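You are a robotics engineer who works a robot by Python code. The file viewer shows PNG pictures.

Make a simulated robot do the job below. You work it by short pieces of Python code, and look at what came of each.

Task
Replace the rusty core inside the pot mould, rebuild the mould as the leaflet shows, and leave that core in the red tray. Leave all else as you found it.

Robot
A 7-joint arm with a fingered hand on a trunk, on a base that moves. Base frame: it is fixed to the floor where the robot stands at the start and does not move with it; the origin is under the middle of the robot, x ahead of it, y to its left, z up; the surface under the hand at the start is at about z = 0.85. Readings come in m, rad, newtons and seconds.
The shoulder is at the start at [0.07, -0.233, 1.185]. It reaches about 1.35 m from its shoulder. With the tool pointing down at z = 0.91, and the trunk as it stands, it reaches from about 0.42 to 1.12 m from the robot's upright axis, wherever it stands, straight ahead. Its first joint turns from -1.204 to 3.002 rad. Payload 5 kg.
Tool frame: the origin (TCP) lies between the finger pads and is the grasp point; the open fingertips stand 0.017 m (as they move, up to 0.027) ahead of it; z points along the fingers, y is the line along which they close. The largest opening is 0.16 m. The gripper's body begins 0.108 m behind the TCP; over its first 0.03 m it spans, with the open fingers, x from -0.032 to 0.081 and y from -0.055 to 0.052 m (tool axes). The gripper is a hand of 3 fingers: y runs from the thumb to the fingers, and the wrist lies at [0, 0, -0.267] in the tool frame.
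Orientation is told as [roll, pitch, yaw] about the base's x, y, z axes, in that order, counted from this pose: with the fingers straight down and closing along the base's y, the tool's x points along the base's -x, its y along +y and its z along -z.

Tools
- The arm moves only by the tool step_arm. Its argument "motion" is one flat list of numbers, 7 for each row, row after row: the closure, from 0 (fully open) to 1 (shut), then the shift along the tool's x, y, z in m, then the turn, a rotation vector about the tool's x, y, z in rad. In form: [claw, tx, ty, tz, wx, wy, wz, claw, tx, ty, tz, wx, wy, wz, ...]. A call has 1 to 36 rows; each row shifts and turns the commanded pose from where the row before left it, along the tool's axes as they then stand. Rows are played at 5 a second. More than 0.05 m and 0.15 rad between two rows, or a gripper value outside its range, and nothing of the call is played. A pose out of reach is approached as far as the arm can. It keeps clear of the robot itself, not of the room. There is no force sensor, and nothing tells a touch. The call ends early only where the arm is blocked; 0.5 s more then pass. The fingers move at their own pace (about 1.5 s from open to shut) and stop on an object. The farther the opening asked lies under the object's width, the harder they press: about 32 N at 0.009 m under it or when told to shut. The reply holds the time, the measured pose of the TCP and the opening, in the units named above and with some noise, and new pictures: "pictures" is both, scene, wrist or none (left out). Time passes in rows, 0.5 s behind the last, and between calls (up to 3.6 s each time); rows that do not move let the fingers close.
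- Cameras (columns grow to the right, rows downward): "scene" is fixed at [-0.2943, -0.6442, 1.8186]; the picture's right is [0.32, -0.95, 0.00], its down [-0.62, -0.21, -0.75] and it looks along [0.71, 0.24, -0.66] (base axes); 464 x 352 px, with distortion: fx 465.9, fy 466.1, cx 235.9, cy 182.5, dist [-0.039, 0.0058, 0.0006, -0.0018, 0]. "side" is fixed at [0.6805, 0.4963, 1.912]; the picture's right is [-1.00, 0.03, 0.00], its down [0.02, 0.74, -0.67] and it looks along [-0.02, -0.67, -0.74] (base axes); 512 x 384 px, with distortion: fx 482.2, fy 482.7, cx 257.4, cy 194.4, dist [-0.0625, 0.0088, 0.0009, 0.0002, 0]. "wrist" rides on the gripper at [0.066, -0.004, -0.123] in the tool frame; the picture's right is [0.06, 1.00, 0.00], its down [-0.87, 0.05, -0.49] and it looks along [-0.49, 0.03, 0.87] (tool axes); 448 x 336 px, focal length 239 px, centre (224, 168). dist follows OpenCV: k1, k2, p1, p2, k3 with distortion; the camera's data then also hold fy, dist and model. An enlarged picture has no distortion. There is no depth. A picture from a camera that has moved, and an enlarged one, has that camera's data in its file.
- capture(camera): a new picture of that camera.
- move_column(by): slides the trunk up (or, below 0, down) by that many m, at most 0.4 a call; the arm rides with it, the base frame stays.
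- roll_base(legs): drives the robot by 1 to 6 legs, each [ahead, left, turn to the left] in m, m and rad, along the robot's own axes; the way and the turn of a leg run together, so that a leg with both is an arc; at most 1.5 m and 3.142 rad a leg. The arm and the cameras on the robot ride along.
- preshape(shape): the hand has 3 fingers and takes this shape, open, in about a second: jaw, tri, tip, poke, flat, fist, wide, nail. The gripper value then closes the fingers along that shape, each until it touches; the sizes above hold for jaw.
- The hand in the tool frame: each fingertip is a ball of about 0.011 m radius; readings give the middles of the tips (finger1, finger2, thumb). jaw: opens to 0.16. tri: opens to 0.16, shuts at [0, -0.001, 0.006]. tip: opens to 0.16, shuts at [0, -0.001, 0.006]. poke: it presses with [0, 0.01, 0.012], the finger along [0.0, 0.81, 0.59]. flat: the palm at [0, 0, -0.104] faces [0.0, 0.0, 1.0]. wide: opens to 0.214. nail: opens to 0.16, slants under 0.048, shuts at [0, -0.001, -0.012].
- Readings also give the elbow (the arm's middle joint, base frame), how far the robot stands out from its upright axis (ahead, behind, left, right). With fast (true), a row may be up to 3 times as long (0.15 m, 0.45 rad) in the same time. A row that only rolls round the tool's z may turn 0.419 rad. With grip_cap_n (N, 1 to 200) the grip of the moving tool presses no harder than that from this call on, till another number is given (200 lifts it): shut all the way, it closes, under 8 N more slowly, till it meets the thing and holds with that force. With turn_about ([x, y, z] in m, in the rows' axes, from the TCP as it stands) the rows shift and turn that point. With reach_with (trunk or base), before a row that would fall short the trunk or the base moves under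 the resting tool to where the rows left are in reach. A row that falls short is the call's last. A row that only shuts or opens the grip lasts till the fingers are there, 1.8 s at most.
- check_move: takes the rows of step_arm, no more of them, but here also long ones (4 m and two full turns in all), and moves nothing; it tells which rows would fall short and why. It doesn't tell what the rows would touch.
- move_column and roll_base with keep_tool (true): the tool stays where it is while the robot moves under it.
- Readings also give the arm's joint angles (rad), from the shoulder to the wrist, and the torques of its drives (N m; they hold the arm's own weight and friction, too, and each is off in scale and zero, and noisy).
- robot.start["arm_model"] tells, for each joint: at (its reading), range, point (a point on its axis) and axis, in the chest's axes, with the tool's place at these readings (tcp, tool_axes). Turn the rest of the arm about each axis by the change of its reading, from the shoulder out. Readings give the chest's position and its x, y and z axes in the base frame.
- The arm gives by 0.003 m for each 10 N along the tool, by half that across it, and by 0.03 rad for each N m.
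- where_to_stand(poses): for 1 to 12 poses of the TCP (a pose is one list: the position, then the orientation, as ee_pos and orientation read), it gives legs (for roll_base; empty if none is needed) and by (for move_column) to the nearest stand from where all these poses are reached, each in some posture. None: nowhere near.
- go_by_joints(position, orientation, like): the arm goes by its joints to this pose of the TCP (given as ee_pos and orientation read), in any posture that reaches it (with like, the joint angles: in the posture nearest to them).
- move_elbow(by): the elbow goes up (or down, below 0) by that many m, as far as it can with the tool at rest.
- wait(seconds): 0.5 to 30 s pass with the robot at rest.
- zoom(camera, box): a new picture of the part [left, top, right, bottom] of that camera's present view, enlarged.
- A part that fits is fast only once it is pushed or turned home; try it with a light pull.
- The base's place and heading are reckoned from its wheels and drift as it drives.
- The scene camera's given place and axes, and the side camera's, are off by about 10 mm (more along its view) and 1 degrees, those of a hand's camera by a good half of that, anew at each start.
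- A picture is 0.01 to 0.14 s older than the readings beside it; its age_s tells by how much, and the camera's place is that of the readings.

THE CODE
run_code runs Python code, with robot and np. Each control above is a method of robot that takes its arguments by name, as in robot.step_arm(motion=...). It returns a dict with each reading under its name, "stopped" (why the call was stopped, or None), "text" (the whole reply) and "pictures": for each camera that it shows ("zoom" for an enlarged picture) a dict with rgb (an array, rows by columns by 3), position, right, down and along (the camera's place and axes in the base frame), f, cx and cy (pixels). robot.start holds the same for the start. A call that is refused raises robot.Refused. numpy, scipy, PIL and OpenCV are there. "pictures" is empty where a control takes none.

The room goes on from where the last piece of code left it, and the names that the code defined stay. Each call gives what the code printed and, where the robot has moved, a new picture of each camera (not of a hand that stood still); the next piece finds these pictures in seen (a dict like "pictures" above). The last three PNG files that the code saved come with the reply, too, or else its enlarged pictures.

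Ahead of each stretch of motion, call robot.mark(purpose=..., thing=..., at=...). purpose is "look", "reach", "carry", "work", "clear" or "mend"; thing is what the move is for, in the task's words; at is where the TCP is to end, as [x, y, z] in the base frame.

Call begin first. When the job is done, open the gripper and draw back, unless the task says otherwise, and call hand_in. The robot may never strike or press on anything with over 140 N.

Request:
begin()

```text
The code runs in /workdir/runs/start0.
time: 0.0
ee_pos: [0.6573, -0.2226, 1.1596]
orientation: [0.001, 0.001, 0.0]
finger_gap: 0.1599
shape: jaw
fingertips: [[0.0145, 0.0901, 0.0071], [-0.0148, 0.09, 0.0064], [0.0001, -0.0921, 0.0048]]
joint angles: [2.431, 0.681, -2.019, 1.962, -1.461, 0.641, 1.166]
joint torques: [38.3, -8.93, 13.96, -9.06, 0.26, 0.17, 0.07]
elbow: [0.3816, -0.5586, 1.5209]
trunk travel left (down, up): [-0.575, 0.365]
robot x, y, heading: [0.0016, 0.004, 0.002]
stands out: [0.721, 0.28, 0.28, 0.659]
chest position: [0.0039, -0.0043, 1.1844]
chest axes: [[1.0, 0.0, -0.0038], [0.0, 1.0, 0.0039], [0.0038, -0.0039, 1.0]]
at 0 s; pictures: scene, wrist, side
```

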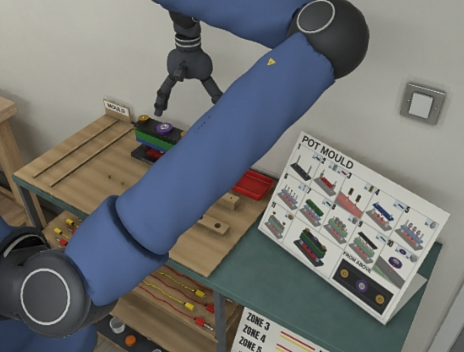

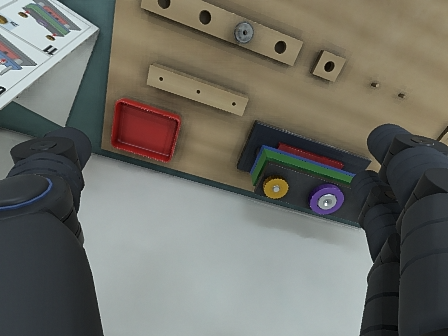

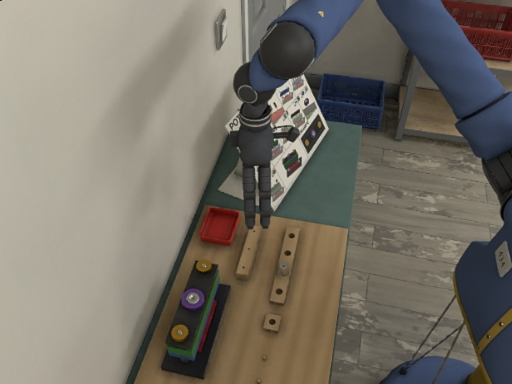

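```python
from PIL import Image
import cv2
def sv(r,name,cam='zoom',scale=1):
    im=Image.fromarray(r['pictures'][cam]['rgb'].astype(np.uint8))
    if scale!=1: im=im.resize((int(im.width*scale),int(im.height*scale)),Image.LANCZOS)
    im.save(name)
r=robot.zoom(camera='scene',box=[255,120,455,330]); print(r['text']); sv(r,'a.png')
print(r['pictures']['zoom']['rgb'].shape)
r=robot.zoom(camera='side',box=[140,190,330,384]); sv(r,'b.png')
r=robot.zoom(camera='wrist',box=[220,100,390,240]); sv(r,'c.png')
print(robot.start.keys())
print(robot.start['arm_model'])
```

```text
1.67 times; it has an f, cx and cy of its own
(354, 464, 3)
dict_keys(['stopped', 'text', 'time', 'ee_pos', 'orientation', 'finger_gap', 'shape', 'fingertips', 'joint angles', 'joint torques', 'elbow', 'trunk travel left (down, up)', 'robot x, y, heading', 'stands out', 'chest position', 'chest axes', 'pictures', 'arm_model'])
{'at': [2.43107, 0.68015, -2.019, 1.9621, -1.46084, 0.64088, 1.16658], 'range': [[-1.15192, 2.96706], [-0.40143, 2.56563], [-2.56563, 2.56563], [0.03491, 2.51327], [-1.46608, 1.46608], [-2.00713, 2.00713], [-3.00197, 3.00197]], 'point': [[0.0655, -0.1406, 0.0013], [0.0655, -0.2286, 0.0017], [0.1506, -0.3341, 0.1017], [0.3753, -0.554, 0.3407], [0.5948, -0.1894, 0.325], [0.6471, -0.2121, 0.25], [0.6475, -0.2125, 0.195]], 'axis': [[0.0, -1.0, 0.0039], [0.7605, -0.0025, -0.6494], [0.5049, -0.6266, 0.5937], [-0.5084, 0.34, 0.7911], [0.7328, -0.3117, 0.6049], [0.3937, 0.9192, -0.0033], [0.0068, -0.0065, -1.0]], 'slides': [False, False, False, False, False, False, False], 'tcp': [0.6489, -0.2138, -0.0168], 'tool_axes': [[-1.0, 0.0004, -0.0068], [0.0004, 1.0, -0.0065], [0.0068, -0.0065, -1.0]]}
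at 0 s; pictures: a.png, b.png, c.png
```

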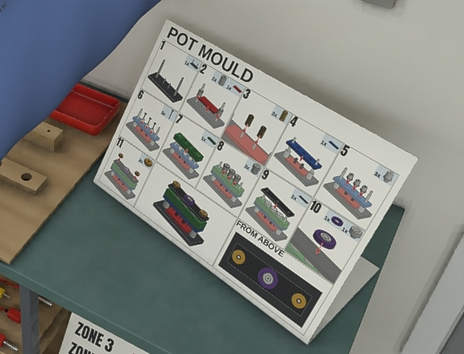

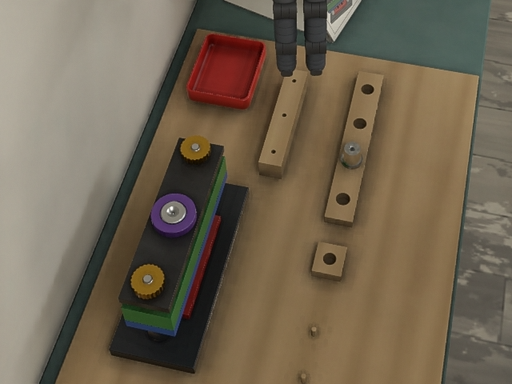

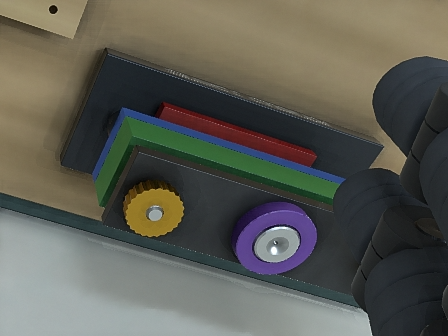

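```python
def zz(cam,box,name,scale=2):
    r=robot.zoom(camera=cam,box=box); sv(r,name,scale=scale); return r['pictures']['zoom']
zz('scene',[280,135,360,200],'a.png')
zz('scene',[335,160,415,230],'b.png')
zz('scene',[375,190,455,260],'c.png')
```

```text
at 0 s; pictures: a.png, b.png, c.png
```

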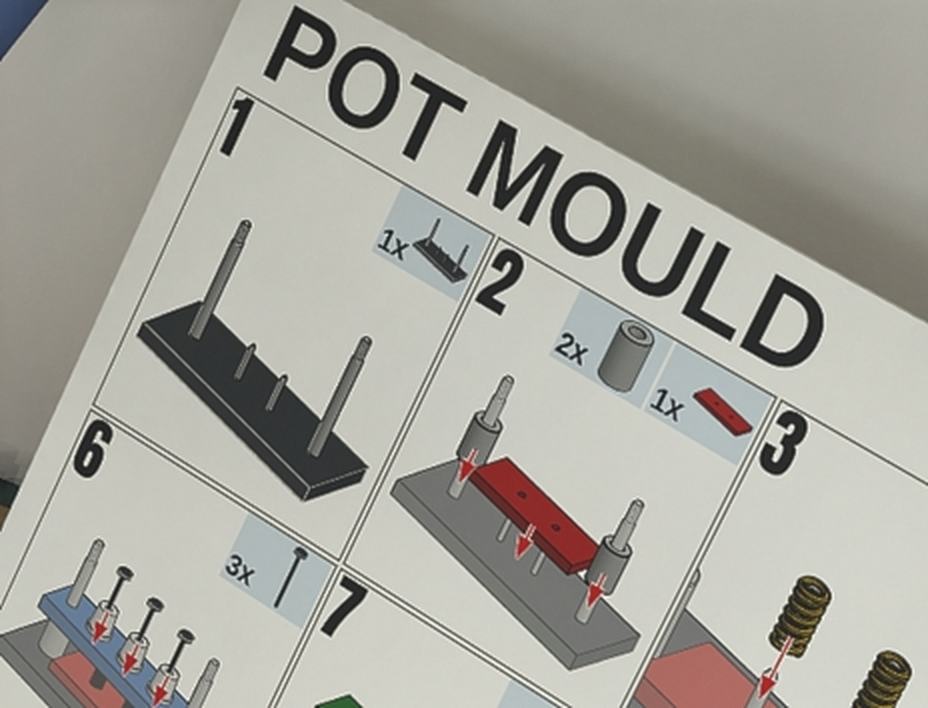

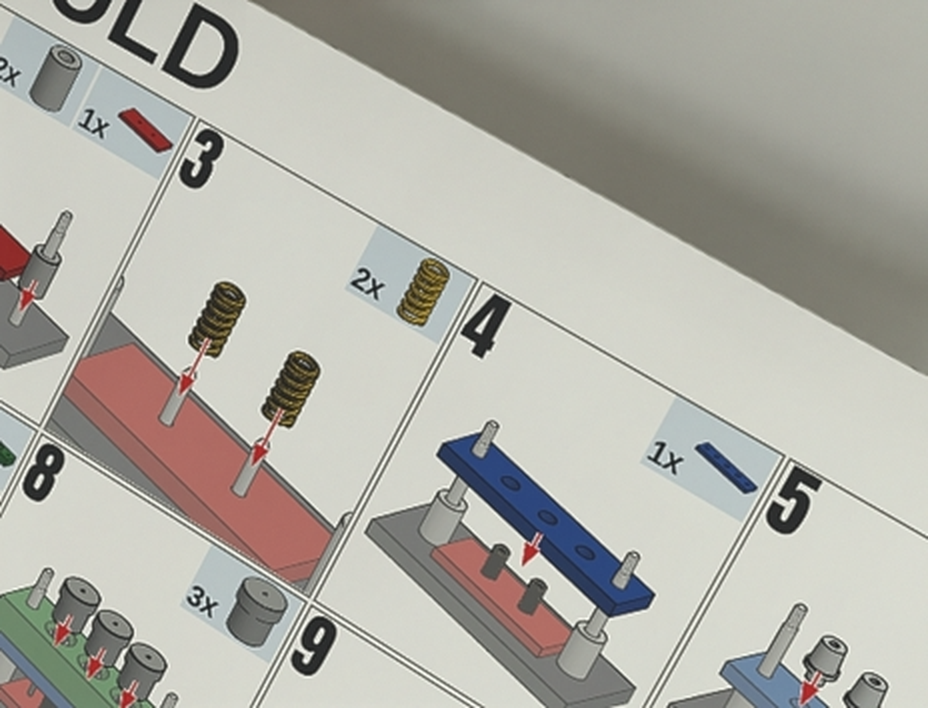

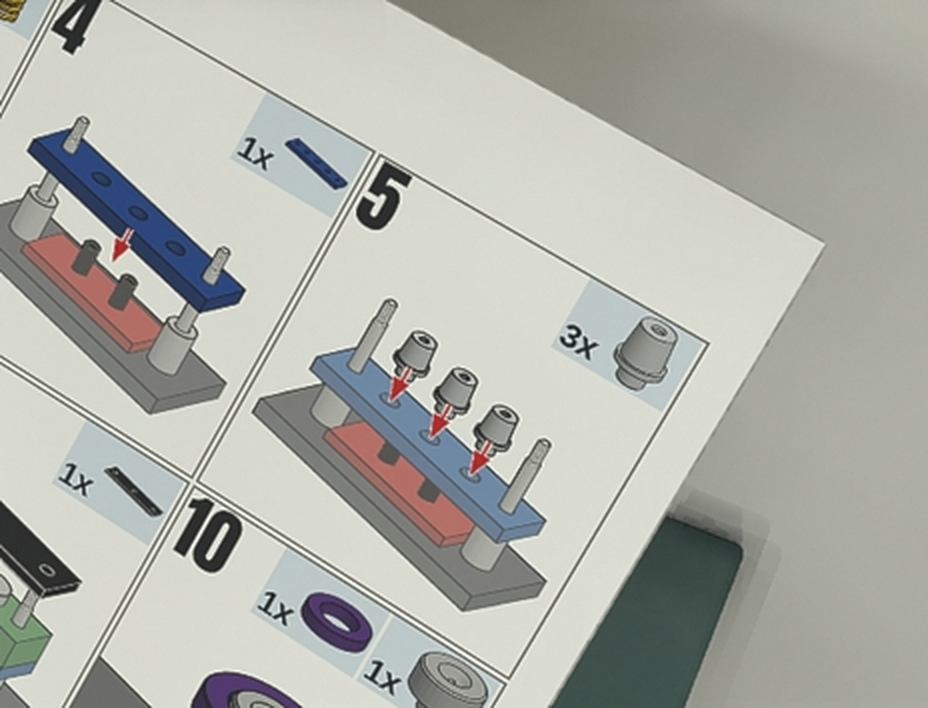

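```python
zz('scene',[265,175,345,240],'a.png')
zz('scene',[320,205,400,270],'b.png')
zz('scene',[350,230,430,300],'c.png')
```

```text
at 0 s; pictures: a.png, b.png, c.png
```

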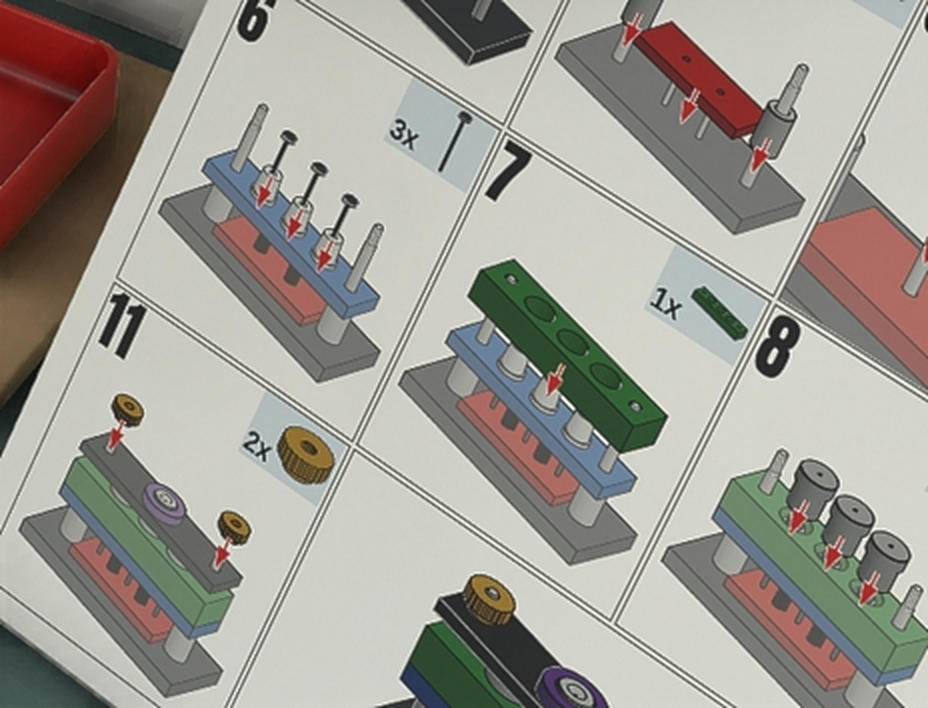

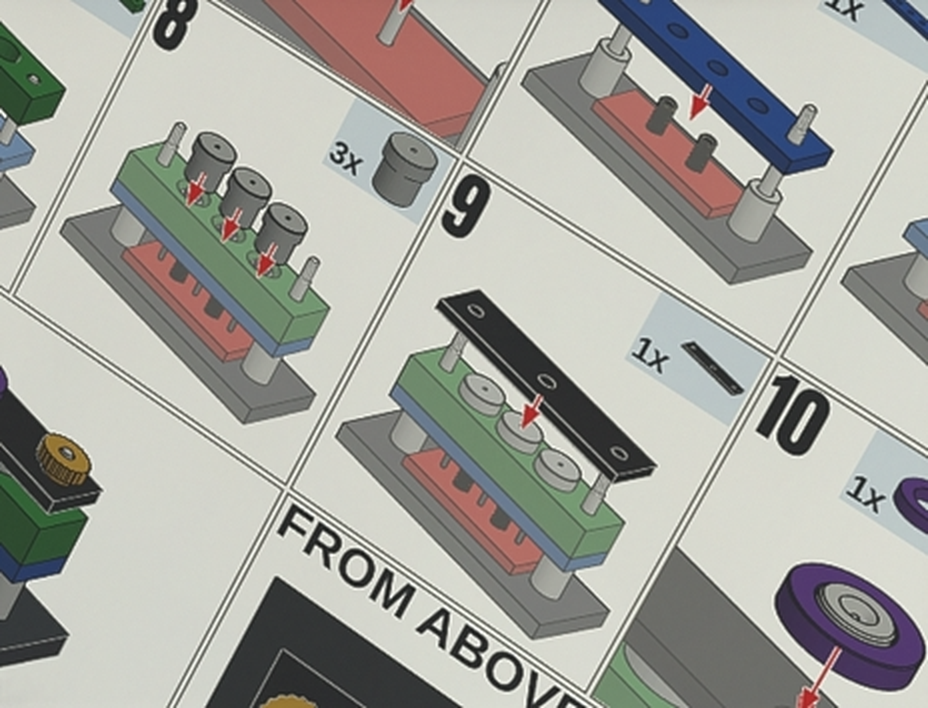

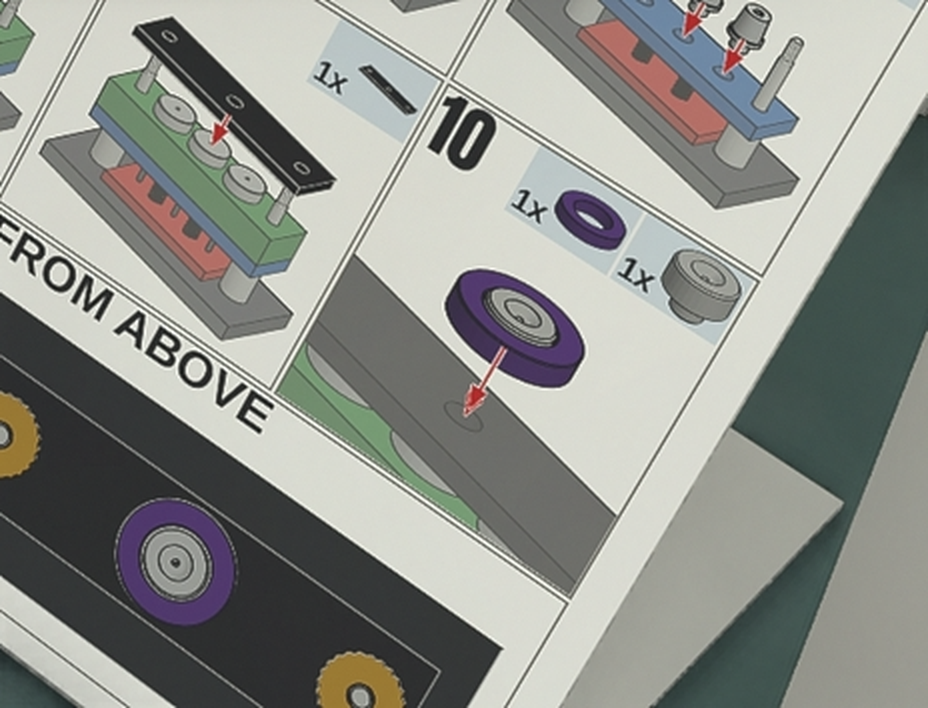

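```python
zz('scene',[280,215,360,280],'a.png')
zz('scene',[0,80,200,240],'b.png')
zz('scene',[120,100,200,170],'c.png')
```

```text
at 0 s; pictures: a.png, b.png, c.png
```

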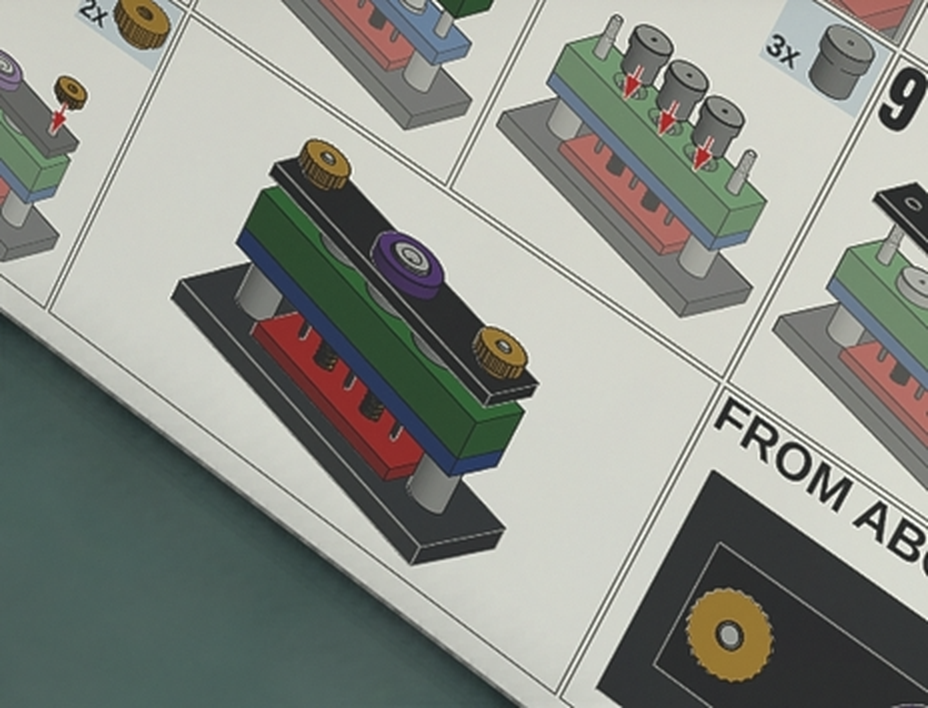

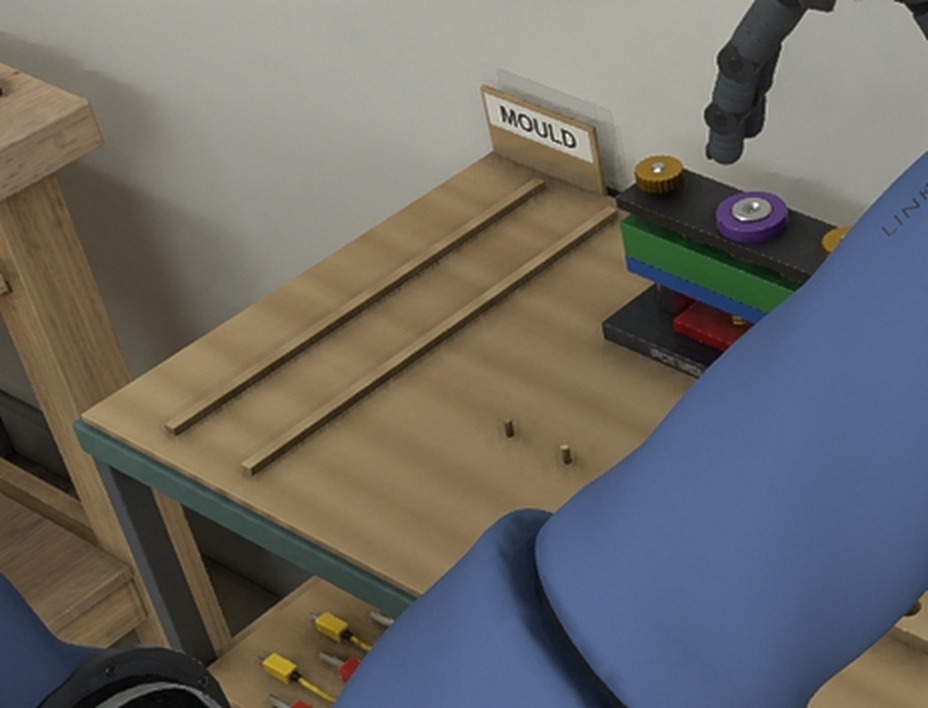

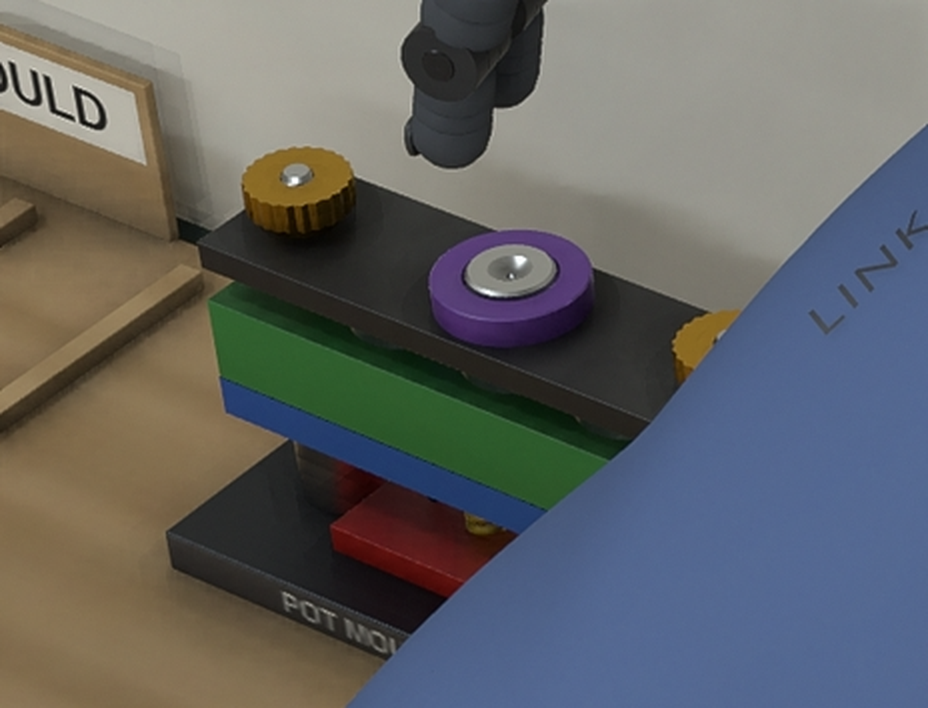

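```python
zz('side',[150,250,250,384],'a.png')
zz('side',[225,215,315,340],'b.png')
zz('wrist',[130,0,420,130],'c.png')
```

```text
at 0 s; pictures: a.png, b.png, c.png
```

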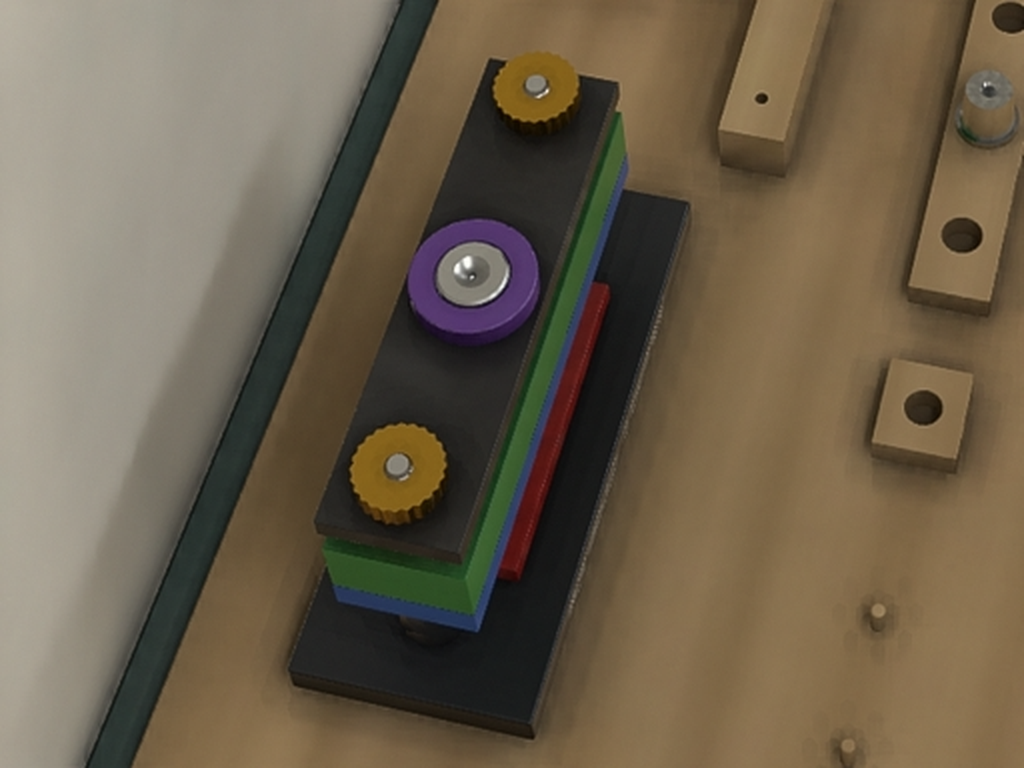

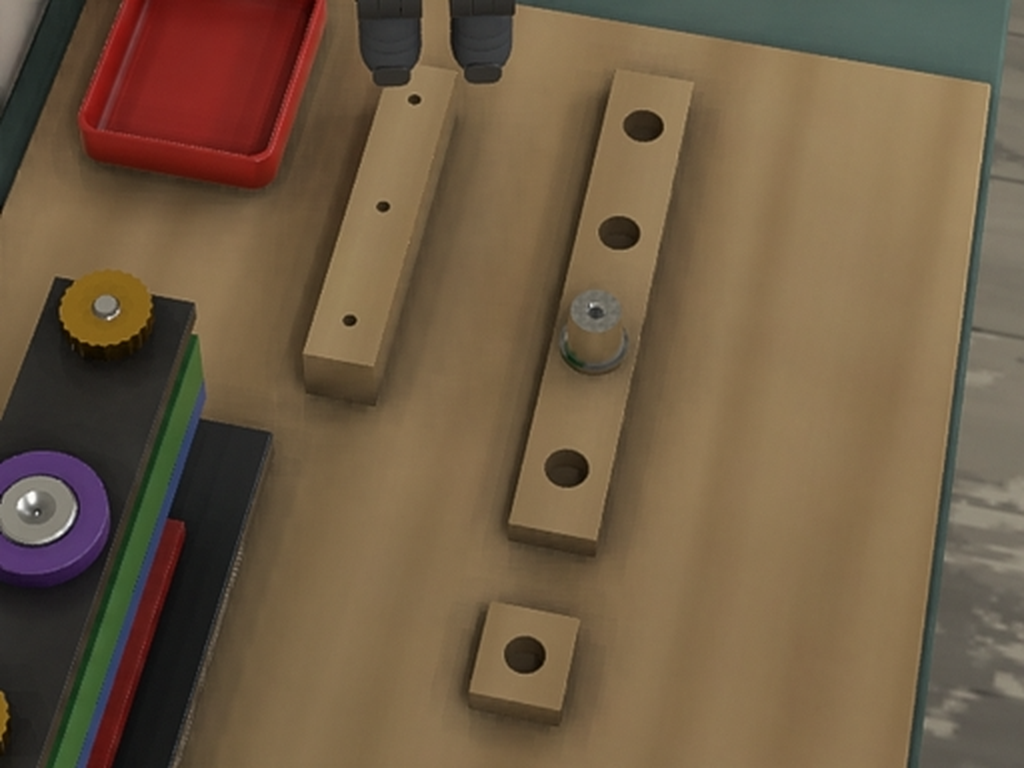

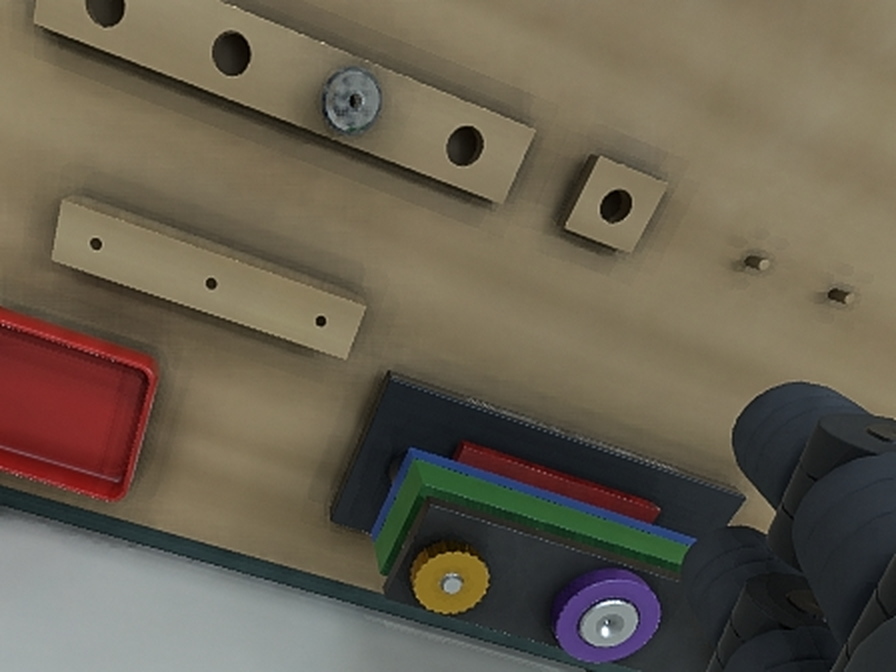

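```python
for k,v in robot.start['pictures'].items():
    print(k,{a:(b if a!='rgb' else b.shape) for a,b in v.items()})
z=robot.zoom(camera='wrist',box=[220,100,390,240])['pictures']['zoom']
print({a:(b if a!='rgb' else b.shape) for a,b in z.items()})
z=robot.zoom(camera='side',box=[150,250,250,384])['pictures']['zoom']
print({a:(b if a!='rgb' else b.shape) for a,b in z.items()})
r=robot.capture(camera='wrist'); print(r.keys()); print(r['text'])
print([m for m in dir(robot) if not m.startswith('_')])
```

```text
scene {'position': array([-0.2943, -0.6442,  1.8186]), 'right': array([ 0.3195, -0.9476,  0.    ]), 'down': array([-0.6236, -0.2103, -0.753 ]), 'along': array([ 0.7135,  0.2406, -0.6581]), 'f': 465.9, 'cx': 235.9, 'cy': 182.5, 'fy': 466.1, 'dist': array([-0.039 ,  0.0058,  0.0006, -0.0018,  0.    ]), 'model': 'radial', 'age_s': 0.133, 'rgb': (352, 464, 3)}
wrist {'position': array([ 0.591 , -0.2261,  1.2838]), 'right': array([-0.0613,  0.9981,  0.0019]), 'down': array([0.8703, 0.0525, 0.4896]), 'along': array([ 0.4886,  0.0317, -0.872 ]), 'f': 238.9, 'cx': 224.0, 'cy': 168.0, 'age_s': 0.139, 'rgb': (336, 448, 3)}
side {'position': array([0.6805, 0.4963, 1.912 ]), 'right': array([-0.9995,  0.0322,  0.    ]), 'down': array([ 0.0238,  0.7376, -0.6748]), 'along': array([-0.0217, -0.6744, -0.738 ]), 'f': 482.2, 'cx': 257.4, 'cy': 194.4, 'fy': 482.7, 'dist': array([-0.0625,  0.0088,  0.0009,  0.0002,  0.    ]), 'model': 'radial', 'age_s': 0.135, 'rgb': (384, 512, 3)}
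{'position': array([ 0.591 , -0.2261,  1.2838]), 'right': array([-0.0613,  0.9981,  0.0019]), 'down': array([0.8703, 0.0525, 0.4896]), 'along': array([ 0.4886,  0.0317, -0.872 ]), 'f': 573.4, 'cx': 29.6, 'cy': 163.2, 'age_s': 0.139, 'rgb': (336, 448, 3)}
{'position': array([0.6805, 0.4963, 1.912 ]), 'right': array([-0.9995,  0.0322,  0.    ]), 'down': array([ 0.0238,  0.7376, -0.6748]), 'along': array([-0.0217, -0.6744, -0.738 ]), 'f': 1361.8, 'cx': 419.9, 'cy': -157.1, 'age_s': 0.135, 'rgb': (384, 512, 3)}
dict_keys(['stopped', 'text', 'taken', 'pictures'])
taken
['Refused', 'start']
at 0 s; pictures: 017_zoom.png, 018_zoom.png
```

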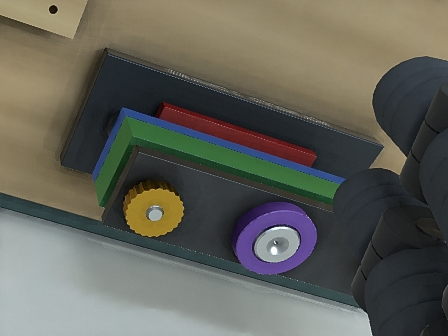

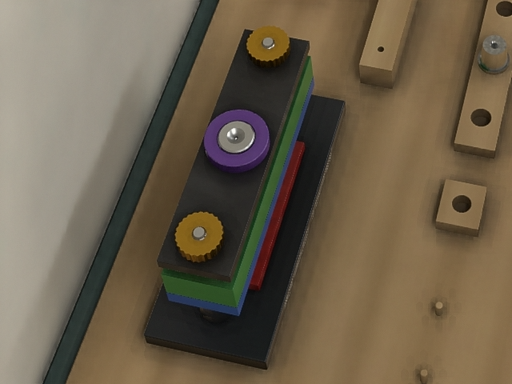

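```python
from scipy.spatial.transform import Rotation as Rot
from scipy.optimize import least_squares
np.set_printoptions(precision=4,suppress=True,linewidth=150)
def ray(p,u,v,s=2):
    u=(u+0.5)/s-0.5; v=(v+0.5)/s-0.5
    d=p['right']*(u-p['cx'])/p['f']+p['down']*(v-p['cy'])/p['f']+p['along']
    return np.array(p['position']),d/np.linalg.norm(d)
def tri(rays):
    A=np.zeros((3,3));b=np.zeros(3)
    for o,d in rays:
        M=np.eye(3)-np.outer(d,d);A+=M;b+=M@o
    x=np.linalg.solve(A,b)
    return x,[round(float(np.linalg.norm(np.cross(x-o,d)))*1000,1) for o,d in rays]
def onz(r,z):
    o,d=r; return o+d*(z-o[2])/d[2]
def Z(cam,box): return robot.zoom(camera=cam,box=box)['pictures']['zoom']
S1=Z('side',[150,250,250,384]);S2=Z('side',[225,215,315,340]);W1=Z('wrist',[130,0,420,130]);C1=Z('scene',[120,100,200,170]);C2=Z('scene',[0,80,200,240])
obs0={
'studA':[(S1,536,85),(W1,451,584),(S2,106,305)],
'studB':[(S1,398,465),(C1,296,174)],
'sprue':[(S1,471,273),(W1,608,627),(C1,511,268)],
'baseNA':[(S1,690,203),(W1,390,372)],
'baseNB':[(S1,532,722),(W1,744,495),(C1,167,533)],
'peg1':[(S1,877,610),(W1,763,264),(C2,565,447)],
'peg2':[(S1,847,746),(W1,847,297),(C2,508,421)],
'block':[(S1,923,407),(W1,616,205)],
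'rack4':[(S2,566,468),(W1,464,145)],
'newcore':[(S2,595,312),(W1,355,100)],
'rack2':[(S2,619,232),(W1,231,53)],
'rack1':[(S2,643,125),(W1,104,8)],
'pin1':[(S2,414,99),(W1,96,243)],
'pin2':[(S2,383,206),(W1,211,283)],
'pin3':[(S2,349,320),(W1,321,321)],
'topNB':[(S1,461,555),(C1,198,243)],
'topNA':[(S1,619,82),(W1,428,503)],
}
for k,v in obs0.items():
    print(k,*tri([ray(*a) for a in v]))
Image.fromarray(np.zeros((8,8,3),np.uint8)).save('a.png')
```

```text
studA [ 0.785  -0.1347  0.9874] [1.5, 3.0, 1.4]
studB [0.8199 0.04   0.9923] [8.4, 8.4]
sprue [ 0.8044 -0.0459  0.9844] [3.3, 8.5, 11.3]
baseNA [ 0.7266 -0.1576  0.8557] [0.3, 0.3]
baseNB [0.7845 0.0829 0.8629] [5.8, 7.9, 12.8]
peg1 [0.6476 0.0418 0.8601] [7.0, 4.4, 10.6]
peg2 [0.6615 0.0958 0.8595] [7.3, 4.9, 11.3]
block [ 0.6273 -0.0511  0.8626] [0.9, 0.9]
rack4 [ 0.605  -0.1355  0.8586] [1.6, 1.6]
newcore [ 0.5892 -0.1954  0.8821] [2.2, 2.2]
rack2 [ 0.573  -0.2564  0.8531] [2.5, 2.5]
rack1 [ 0.5576 -0.3187  0.8483] [2.1, 2.1]
pin1 [ 0.6631 -0.327   0.8607] [0.4, 0.4]
pin2 [ 0.6787 -0.2638  0.8668] [0.0, 0.0]
pin3 [ 0.6944 -0.2021  0.8715] [0.2, 0.2]
topNB [0.7975 0.0662 0.9741] [8.1, 8.1]
topNA [ 0.7531 -0.1483  0.9679] [1.7, 1.7]
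at 0 s; pictures: a.png
```

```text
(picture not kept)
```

```python
S3=zz('side',[180,0,340,120],'a.png')
C3=zz('scene',[380,60,464,140],'b.png')
S4=zz('side',[110,180,380,384],'c.png')
```

```text
at 0 s; pictures: a.png, b.png, c.png
```

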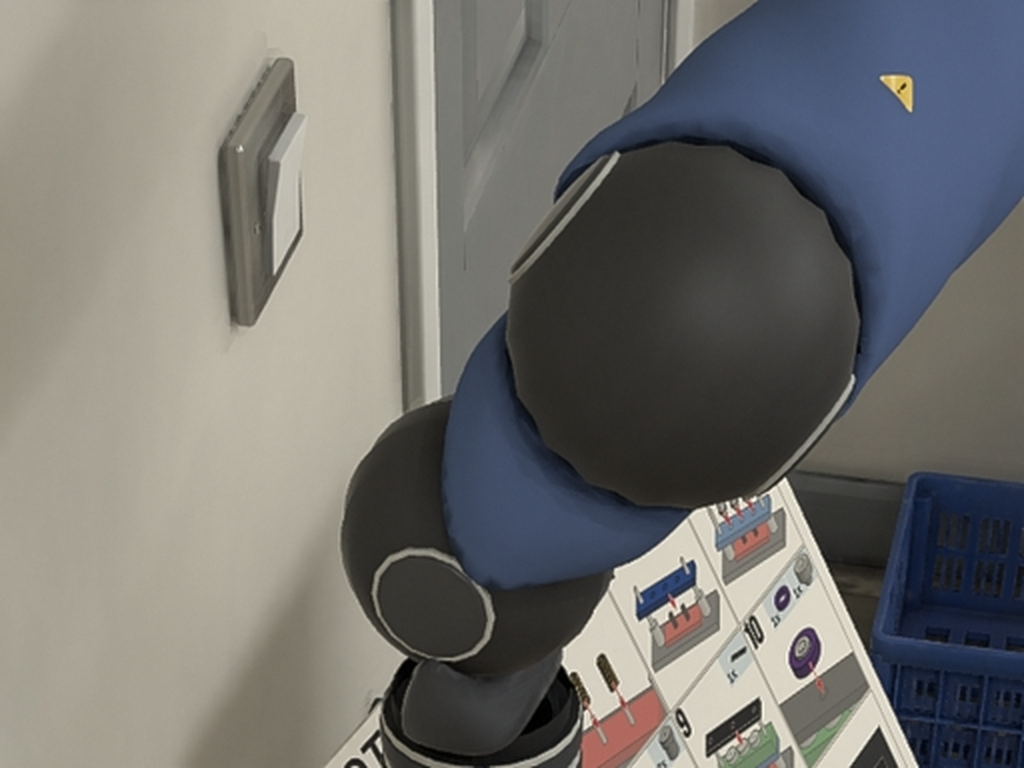

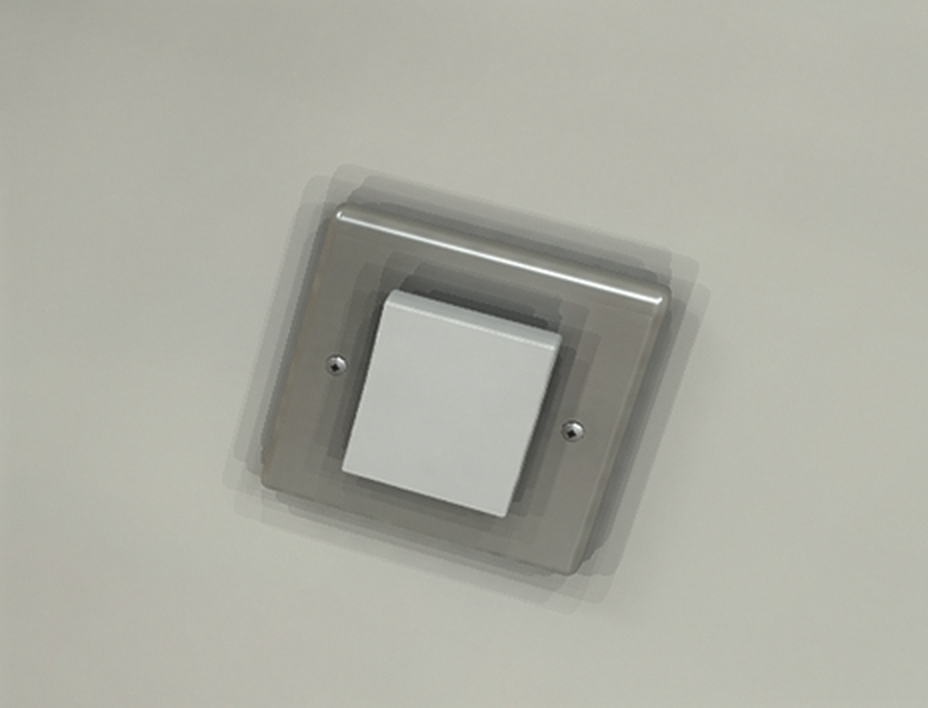

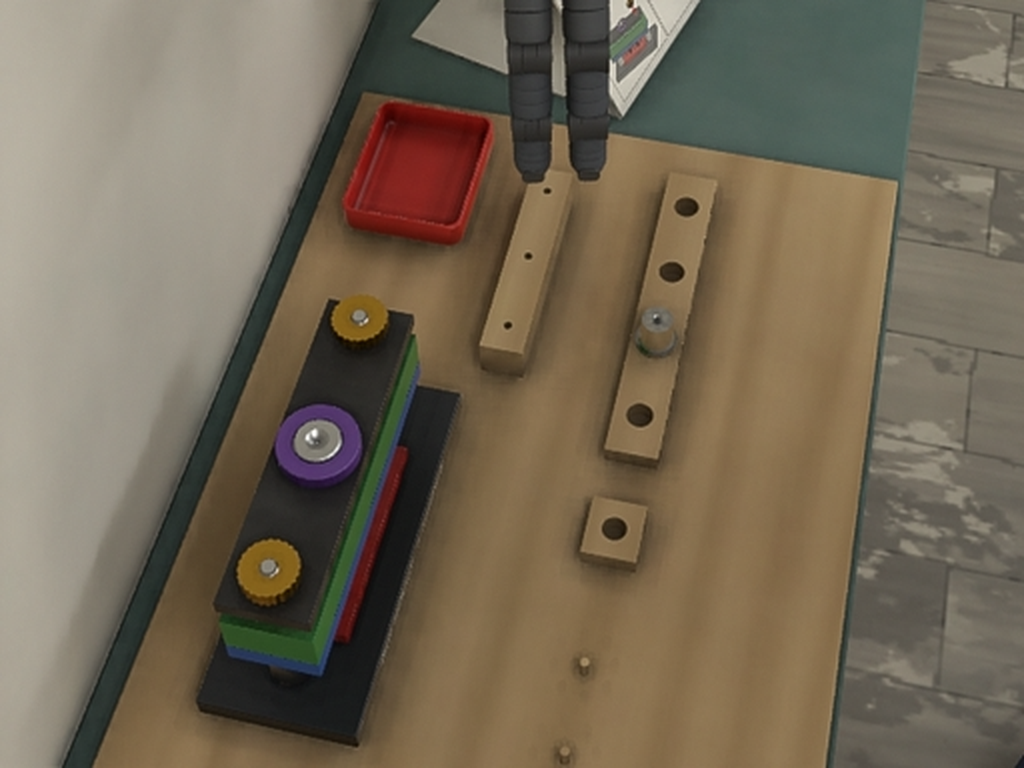

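```python
th=np.radians(14.0)
U=np.array([np.sin(th),np.cos(th),0]);V=np.array([np.cos(th),-np.sin(th),0])
def uv(p): return np.array([p@U,p@V,p[2]])
for n,a in {'screwL':[(S3,256,229),(C3,335,365)],'cornerTL':[(S3,239,149),(C3,340,214)]}.items():
    x,e=tri([ray(*b) for b in a]);print(n,x,e,uv(x))
for n in ['studA','studB','sprue','baseNA','baseNB','peg1','peg2']:
    x,e=tri([ray(*b) for b in obs0[n]]);print(n,uv(x))
for q in [(378,0),(64,766),(365,93),(897,183),(828,766)]:
    print(q,uv(onz(ray(S4,*q),0.84)))
for q in [(167,428),(540,180),(245,467),(610,208),(80,417),(490,152)]:
    print('rail',q,uv(onz(ray(C2,*q),0.857)))
print('pegs by scene',uv(onz(ray(C2,565,447),0.868)),uv(onz(ray(C2,508,421),0.868)))
am=robot.start['arm_model']
Q0=np.array(am['at']);PT=np.array(am['point']);AX=np.array(am['axis']);AX/=np.linalg.norm(AX,axis=1)[:,None]
RNG=np.array(am['range'])
def orth(M):
    u,s,vt=np.linalg.svd(M);return u@vt
R0=np.diag([-1.,1,-1])
def rpy2R(o): return Rot.from_euler('xyz',o).as_matrix()@R0
def R2rpy(R): return Rot.from_matrix(R@R0.T).as_euler('xyz')
def fk(q,cp=None,ca=None,pts=False):
    R=np.eye(3);t=np.zeros(3);P=[]
    for i in range(7):
        P.append(R@PT[i]+t)
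        Ri=Rot.from_rotvec(AX[i]*(q[i]-Q0[i])).as_matrix()
        t=t+R@(PT[i]-Ri@PT[i]);R=R@Ri
    p=R@np.array(am['tcp'])+t;Rt=R@orth(np.array(am['tool_axes']).T)
    if cp is not None:
        C=orth(np.array(ca).T);p=C@p+cp;Rt=C@Rt;P=[C@x+cp for x in P]
    return (p,Rt,np.array(P)) if pts else (p,Rt)
st=robot.start
p,R,P=fk(np.array(st['joint angles']),np.array(st['chest position']),st['chest axes'],True);print(p,R2rpy(R),P)
print(robot.where_to_stand(poses=[[0.785,-0.135,0.98,0,0,1.33],[0.828,0.04,0.98,0,0,1.33],[0.65,0.3,0.87,0,0,1.33],[0.85,0.25,0.87,0,0,1.33],[0.59,-0.195,0.87,0,0,1.33],[0.76,-0.33,0.87,0,0,1.33]])['text'])
```

```text
screwL [ 0.7475 -0.7258  1.2349] [3.3, 3.3] [-0.5234  0.9009  1.2349]
cornerTL [ 0.752  -0.7169  1.277 ] [3.4, 3.4] [-0.5136  0.9031  1.277 ]
studA [0.0592 0.7943 0.9874]
studB [0.2372 0.7858 0.9923]
sprue [0.1501 0.7916 0.9844]
baseNA [0.0228 0.7431 0.8557]
baseNB [0.2702 0.7411 0.8629]
peg1 [0.1972 0.6183 0.8601]
peg2 [0.253  0.6187 0.8595]
(378, 0) [-0.34    0.9076  0.84  ]
(64, 766) [0.3107 0.9141 0.84  ]
(365, 93) [-0.2386  0.8891  0.84  ]
(897, 183) [-0.2363  0.4679  0.84  ]
(828, 766) [0.215  0.4699 0.84  ]
rail (167, 428) [0.4619 0.4704 0.857 ]
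rail (540, 180) [0.4609 0.8547 0.857 ]
rail (245, 467) [0.3804 0.4719 0.857 ]
rail (610, 208) [0.3828 0.8552 0.857 ]
rail (80, 417) [0.5255 0.4443 0.857 ]
rail (490, 152) [0.5275 0.8634 0.857 ]
pegs by scene [0.1938 0.602  0.868 ] [0.2482 0.6011 0.868 ]
[ 0.6527 -0.2184  1.1643] [-0.002  -0.0028 -0.0005] [[ 0.0694 -0.1449  1.1849]
 [ 0.0694 -0.2329  1.185 ]
 [ 0.1548 -0.3389  1.2841]
 [ 0.3803 -0.56    1.5213]
 [ 0.6    -0.1955  1.5064]
 [ 0.652  -0.2179  1.4311]
 [ 0.6522 -0.218   1.3761]]
legs: [[0.075, 0.0, 0.0]]
by: 0.0
at 0 s; pictures: scene, wrist, side
```

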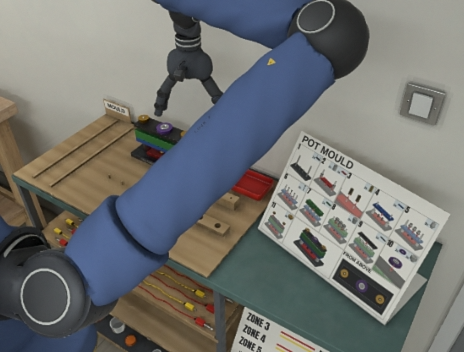

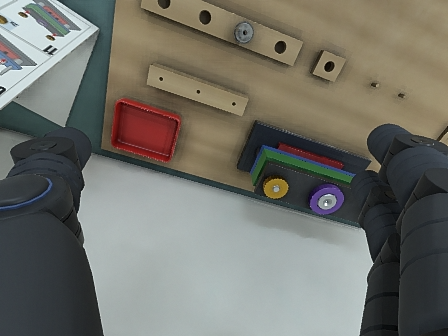

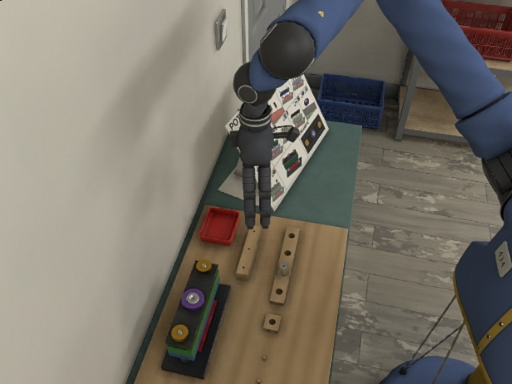

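```python
def W(u,v,z): return U*u+V*v+np.array([0,0,z])
def Ry(yaw): return rpy2R([0,0,yaw])
YP=np.pi/2-th
def row(pa,Ra,pb,Rb,c):
    return [c,*(Ra.T@(pb-pa)),*Rot.from_matrix(Ra.T@Rb).as_rotvec()]
p0=np.array(st['ee_pos']);Rs=rpy2R(st['orientation'])
T={'nutA':W(.06,.797,.985),'nutAup':W(.06,.797,1.06),'nutB':W(.24,.797,.985),'nutBup':W(.24,.797,1.06),'mid':W(.15,.797,1.08),'peg2':W(.253,.62,.86),'rail1':W(.425,.55,.865),'rail2':W(.425,.68,.865),'rail2up':W(.425,.68,1.0),'rail3':W(.425,.78,.865),'core':W(-.047,.62,.87),'tray':W(-.16,.83,.87),'pin':W(-.03,.72,.93)}
for k,p in T.items():
    r=robot.check_move(motion=[float(x) for x in row(p0,Rs,p,Ry(YP),0)])
    print(k,p,r['text'].replace('\n',' | '))
print(r.keys())
```

```text
nutA [ 0.7878 -0.1346  0.985 ] every row is in reach | fingertips at the last pose, as now bent (base frame): [[0.696, -0.127, 0.98], [0.704, -0.098, 0.98], [0.877, -0.156, 0.983]]
nutAup [ 0.7878 -0.1346  1.06  ] every row is in reach | fingertips at the last pose, as now bent (base frame): [[0.696, -0.127, 1.055], [0.703, -0.098, 1.055], [0.876, -0.156, 1.058]]
nutB [0.8314 0.0401 0.985 ] every row is in reach | fingertips at the last pose, as now bent (base frame): [[0.74, 0.048, 0.98], [0.747, 0.077, 0.98], [0.92, 0.018, 0.982]]
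nutBup [0.8314 0.0401 1.06  ] every row is in reach | fingertips at the last pose, as now bent (base frame): [[0.74, 0.048, 1.055], [0.747, 0.077, 1.055], [0.92, 0.019, 1.057]]
mid [ 0.8096 -0.0473  1.08  ] every row is in reach | fingertips at the last pose, as now bent (base frame): [[0.718, -0.039, 1.075], [0.725, -0.01, 1.075], [0.898, -0.069, 1.078]]
peg2 [0.6628 0.0955 0.86  ] every row is in reach | fingertips at the last pose, as now bent (base frame): [[0.572, 0.103, 0.855], [0.579, 0.133, 0.855], [0.752, 0.074, 0.857]]
rail1 [0.6365 0.2793 0.865 ] every row is in reach | fingertips at the last pose, as now bent (base frame): [[0.545, 0.287, 0.86], [0.553, 0.316, 0.86], [0.726, 0.258, 0.862]]
rail2 [0.7626 0.2479 0.865 ] every row is in reach | fingertips at the last pose, as now bent (base frame): [[0.671, 0.256, 0.86], [0.679, 0.285, 0.86], [0.852, 0.226, 0.862]]
rail2up [0.7626 0.2479 1.    ] every row is in reach | fingertips at the last pose, as now bent (base frame): [[0.671, 0.256, 0.995], [0.679, 0.285, 0.995], [0.851, 0.226, 0.997]]
rail3 [0.8596 0.2237 0.865 ] every row is in reach | fingertips at the last pose, as now bent (base frame): [[0.768, 0.232, 0.86], [0.776, 0.261, 0.86], [0.949, 0.202, 0.862]]
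core [ 0.5902 -0.1956  0.87  ] every row is in reach | fingertips at the last pose, as now bent (base frame): [[0.499, -0.188, 0.865], [0.506, -0.159, 0.865], [0.679, -0.217, 0.867]]
tray [ 0.7666 -0.356   0.87  ] every row is in reach | fingertips at the last pose, as now bent (base frame): [[0.675, -0.348, 0.865], [0.682, -0.319, 0.865], [0.855, -0.378, 0.868]]
pin [ 0.6914 -0.2033  0.93  ] every row is in reach | fingertips at the last pose, as now bent (base frame): [[0.6, -0.195, 0.925], [0.607, -0.166, 0.925], [0.78, -0.225, 0.927]]
dict_keys(['stopped', 'text', 'every row is in reach', 'fingertips at the last pose, as now bent (base frame)', 'pictures'])
at 0 s; pictures: scene, wrist, side
```

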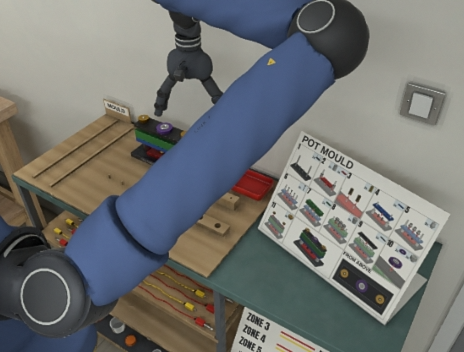

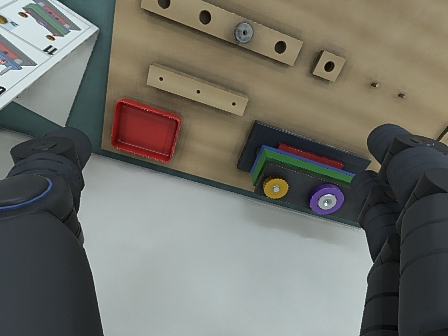

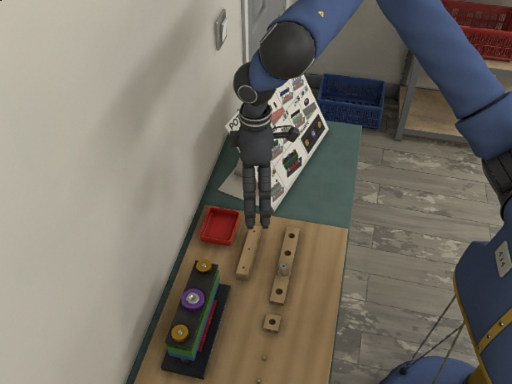

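```python
for k in ['nutA','nutB']:
  for y0 in [-1.4,-1.6,-1.8,-2.0]:
    r=robot.check_move(motion=[float(x) for x in row(p0,Rs,T[k],Ry(y0),0.6)])
    print(k,y0,r['text'][:200].replace('\n',' | '))
  for y1 in [3.6,3.9,4.2,4.5]:
    m=row(p0,Rs,T[k],Ry(-1.3),0.6)+[0.6,0,0,0,0,0,-(y1+1.3)/2]*2
    r=robot.check_move(motion=[float(x) for x in m])
    print(k,y1,r['text'][:200].replace('\n',' | '))
N1=zz('scene',[132,110,162,133],'a.png')
N2=zz('wrist',[250,165,310,210],'b.png')
N3=zz('side',[155,310,215,355],'c.png')
```

```text
nutA -1.4 every row is in reach | fingertips at the last pose, as now bent (base frame): [[0.873, -0.104, 0.98], [0.878, -0.133, 0.98], [0.697, -0.15, 0.982]]
nutA -1.6 every row is in reach | fingertips at the last pose, as now bent (base frame): [[0.878, -0.122, 0.98], [0.877, -0.152, 0.98], [0.695, -0.131, 0.982]]
nutA -1.8 every row is in reach | fingertips at the last pose, as now bent (base frame): [[0.878, -0.14, 0.98], [0.871, -0.169, 0.981], [0.698, -0.113, 0.982]]
nutA -2.0 would fall short: row 1 (row 1: joint 5, 7 at its end (1 is at the shoulder); short by 0.016 m and 0.14 rad; another posture of the arm reaches the last pose; with reach_with the robot looks for a pla
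nutA 3.6 every row is in reach | fingertips at the last pose, as now bent (base frame): [[0.84, -0.208, 0.98], [0.814, -0.221, 0.98], [0.747, -0.051, 0.982]]
nutA 3.9 every row is in reach | fingertips at the last pose, as now bent (base frame): [[0.86, -0.189, 0.981], [0.838, -0.21, 0.98], [0.724, -0.067, 0.982]]
nutA 4.2 every row is in reach | fingertips at the last pose, as now bent (base frame): [[0.873, -0.165, 0.981], [0.858, -0.191, 0.981], [0.707, -0.089, 0.982]]
nutA 4.5 would fall short: row 3 (row 3: joint 3, 7 at its end (1 is at the shoulder); short by 0.001 m and 0.105 rad; another posture of the arm reaches the last pose; with reach_with the robot looks for a pl
nutB -1.4 every row is in reach | fingertips at the last pose, as now bent (base frame): [[0.917, 0.071, 0.98], [0.922, 0.041, 0.98], [0.74, 0.025, 0.982]]
nutB -1.6 every row is in reach | fingertips at the last pose, as now bent (base frame): [[0.921, 0.053, 0.98], [0.92, 0.023, 0.98], [0.739, 0.043, 0.982]]
nutB -1.8 every row is in reach | fingertips at the last pose, as now bent (base frame): [[0.922, 0.035, 0.98], [0.915, 0.006, 0.98], [0.741, 0.062, 0.982]]
nutB -2.0 would fall short: row 1 (row 1: joint 5, 7 at its end (1 is at the shoulder); short by 0.034 m and 0.192 rad; another posture of the arm reaches the last pose; with reach_with the robot looks for a pl
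nutB 3.6 every row is in reach | fingertips at the last pose, as now bent (base frame): [[0.884, -0.033, 0.98], [0.857, -0.047, 0.98], [0.79, 0.123, 0.982]]
nutB 3.9 every row is in reach | fingertips at the last pose, as now bent (base frame): [[0.904, -0.014, 0.98], [0.882, -0.035, 0.98], [0.768, 0.108, 0.982]]
nutB 4.2 every row is in reach | fingertips at the last pose, as now bent (base frame): [[0.917, 0.01, 0.98], [0.902, -0.017, 0.98], [0.751, 0.086, 0.982]]
nutB 4.5 every row is in reach | fingertips at the last pose, as now bent (base frame): [[0.922, 0.036, 0.98], [0.916, 0.007, 0.98], [0.741, 0.06, 0.982]]
at 0 s; pictures: scene, wrist, side, a.png, b.png, c.png
```

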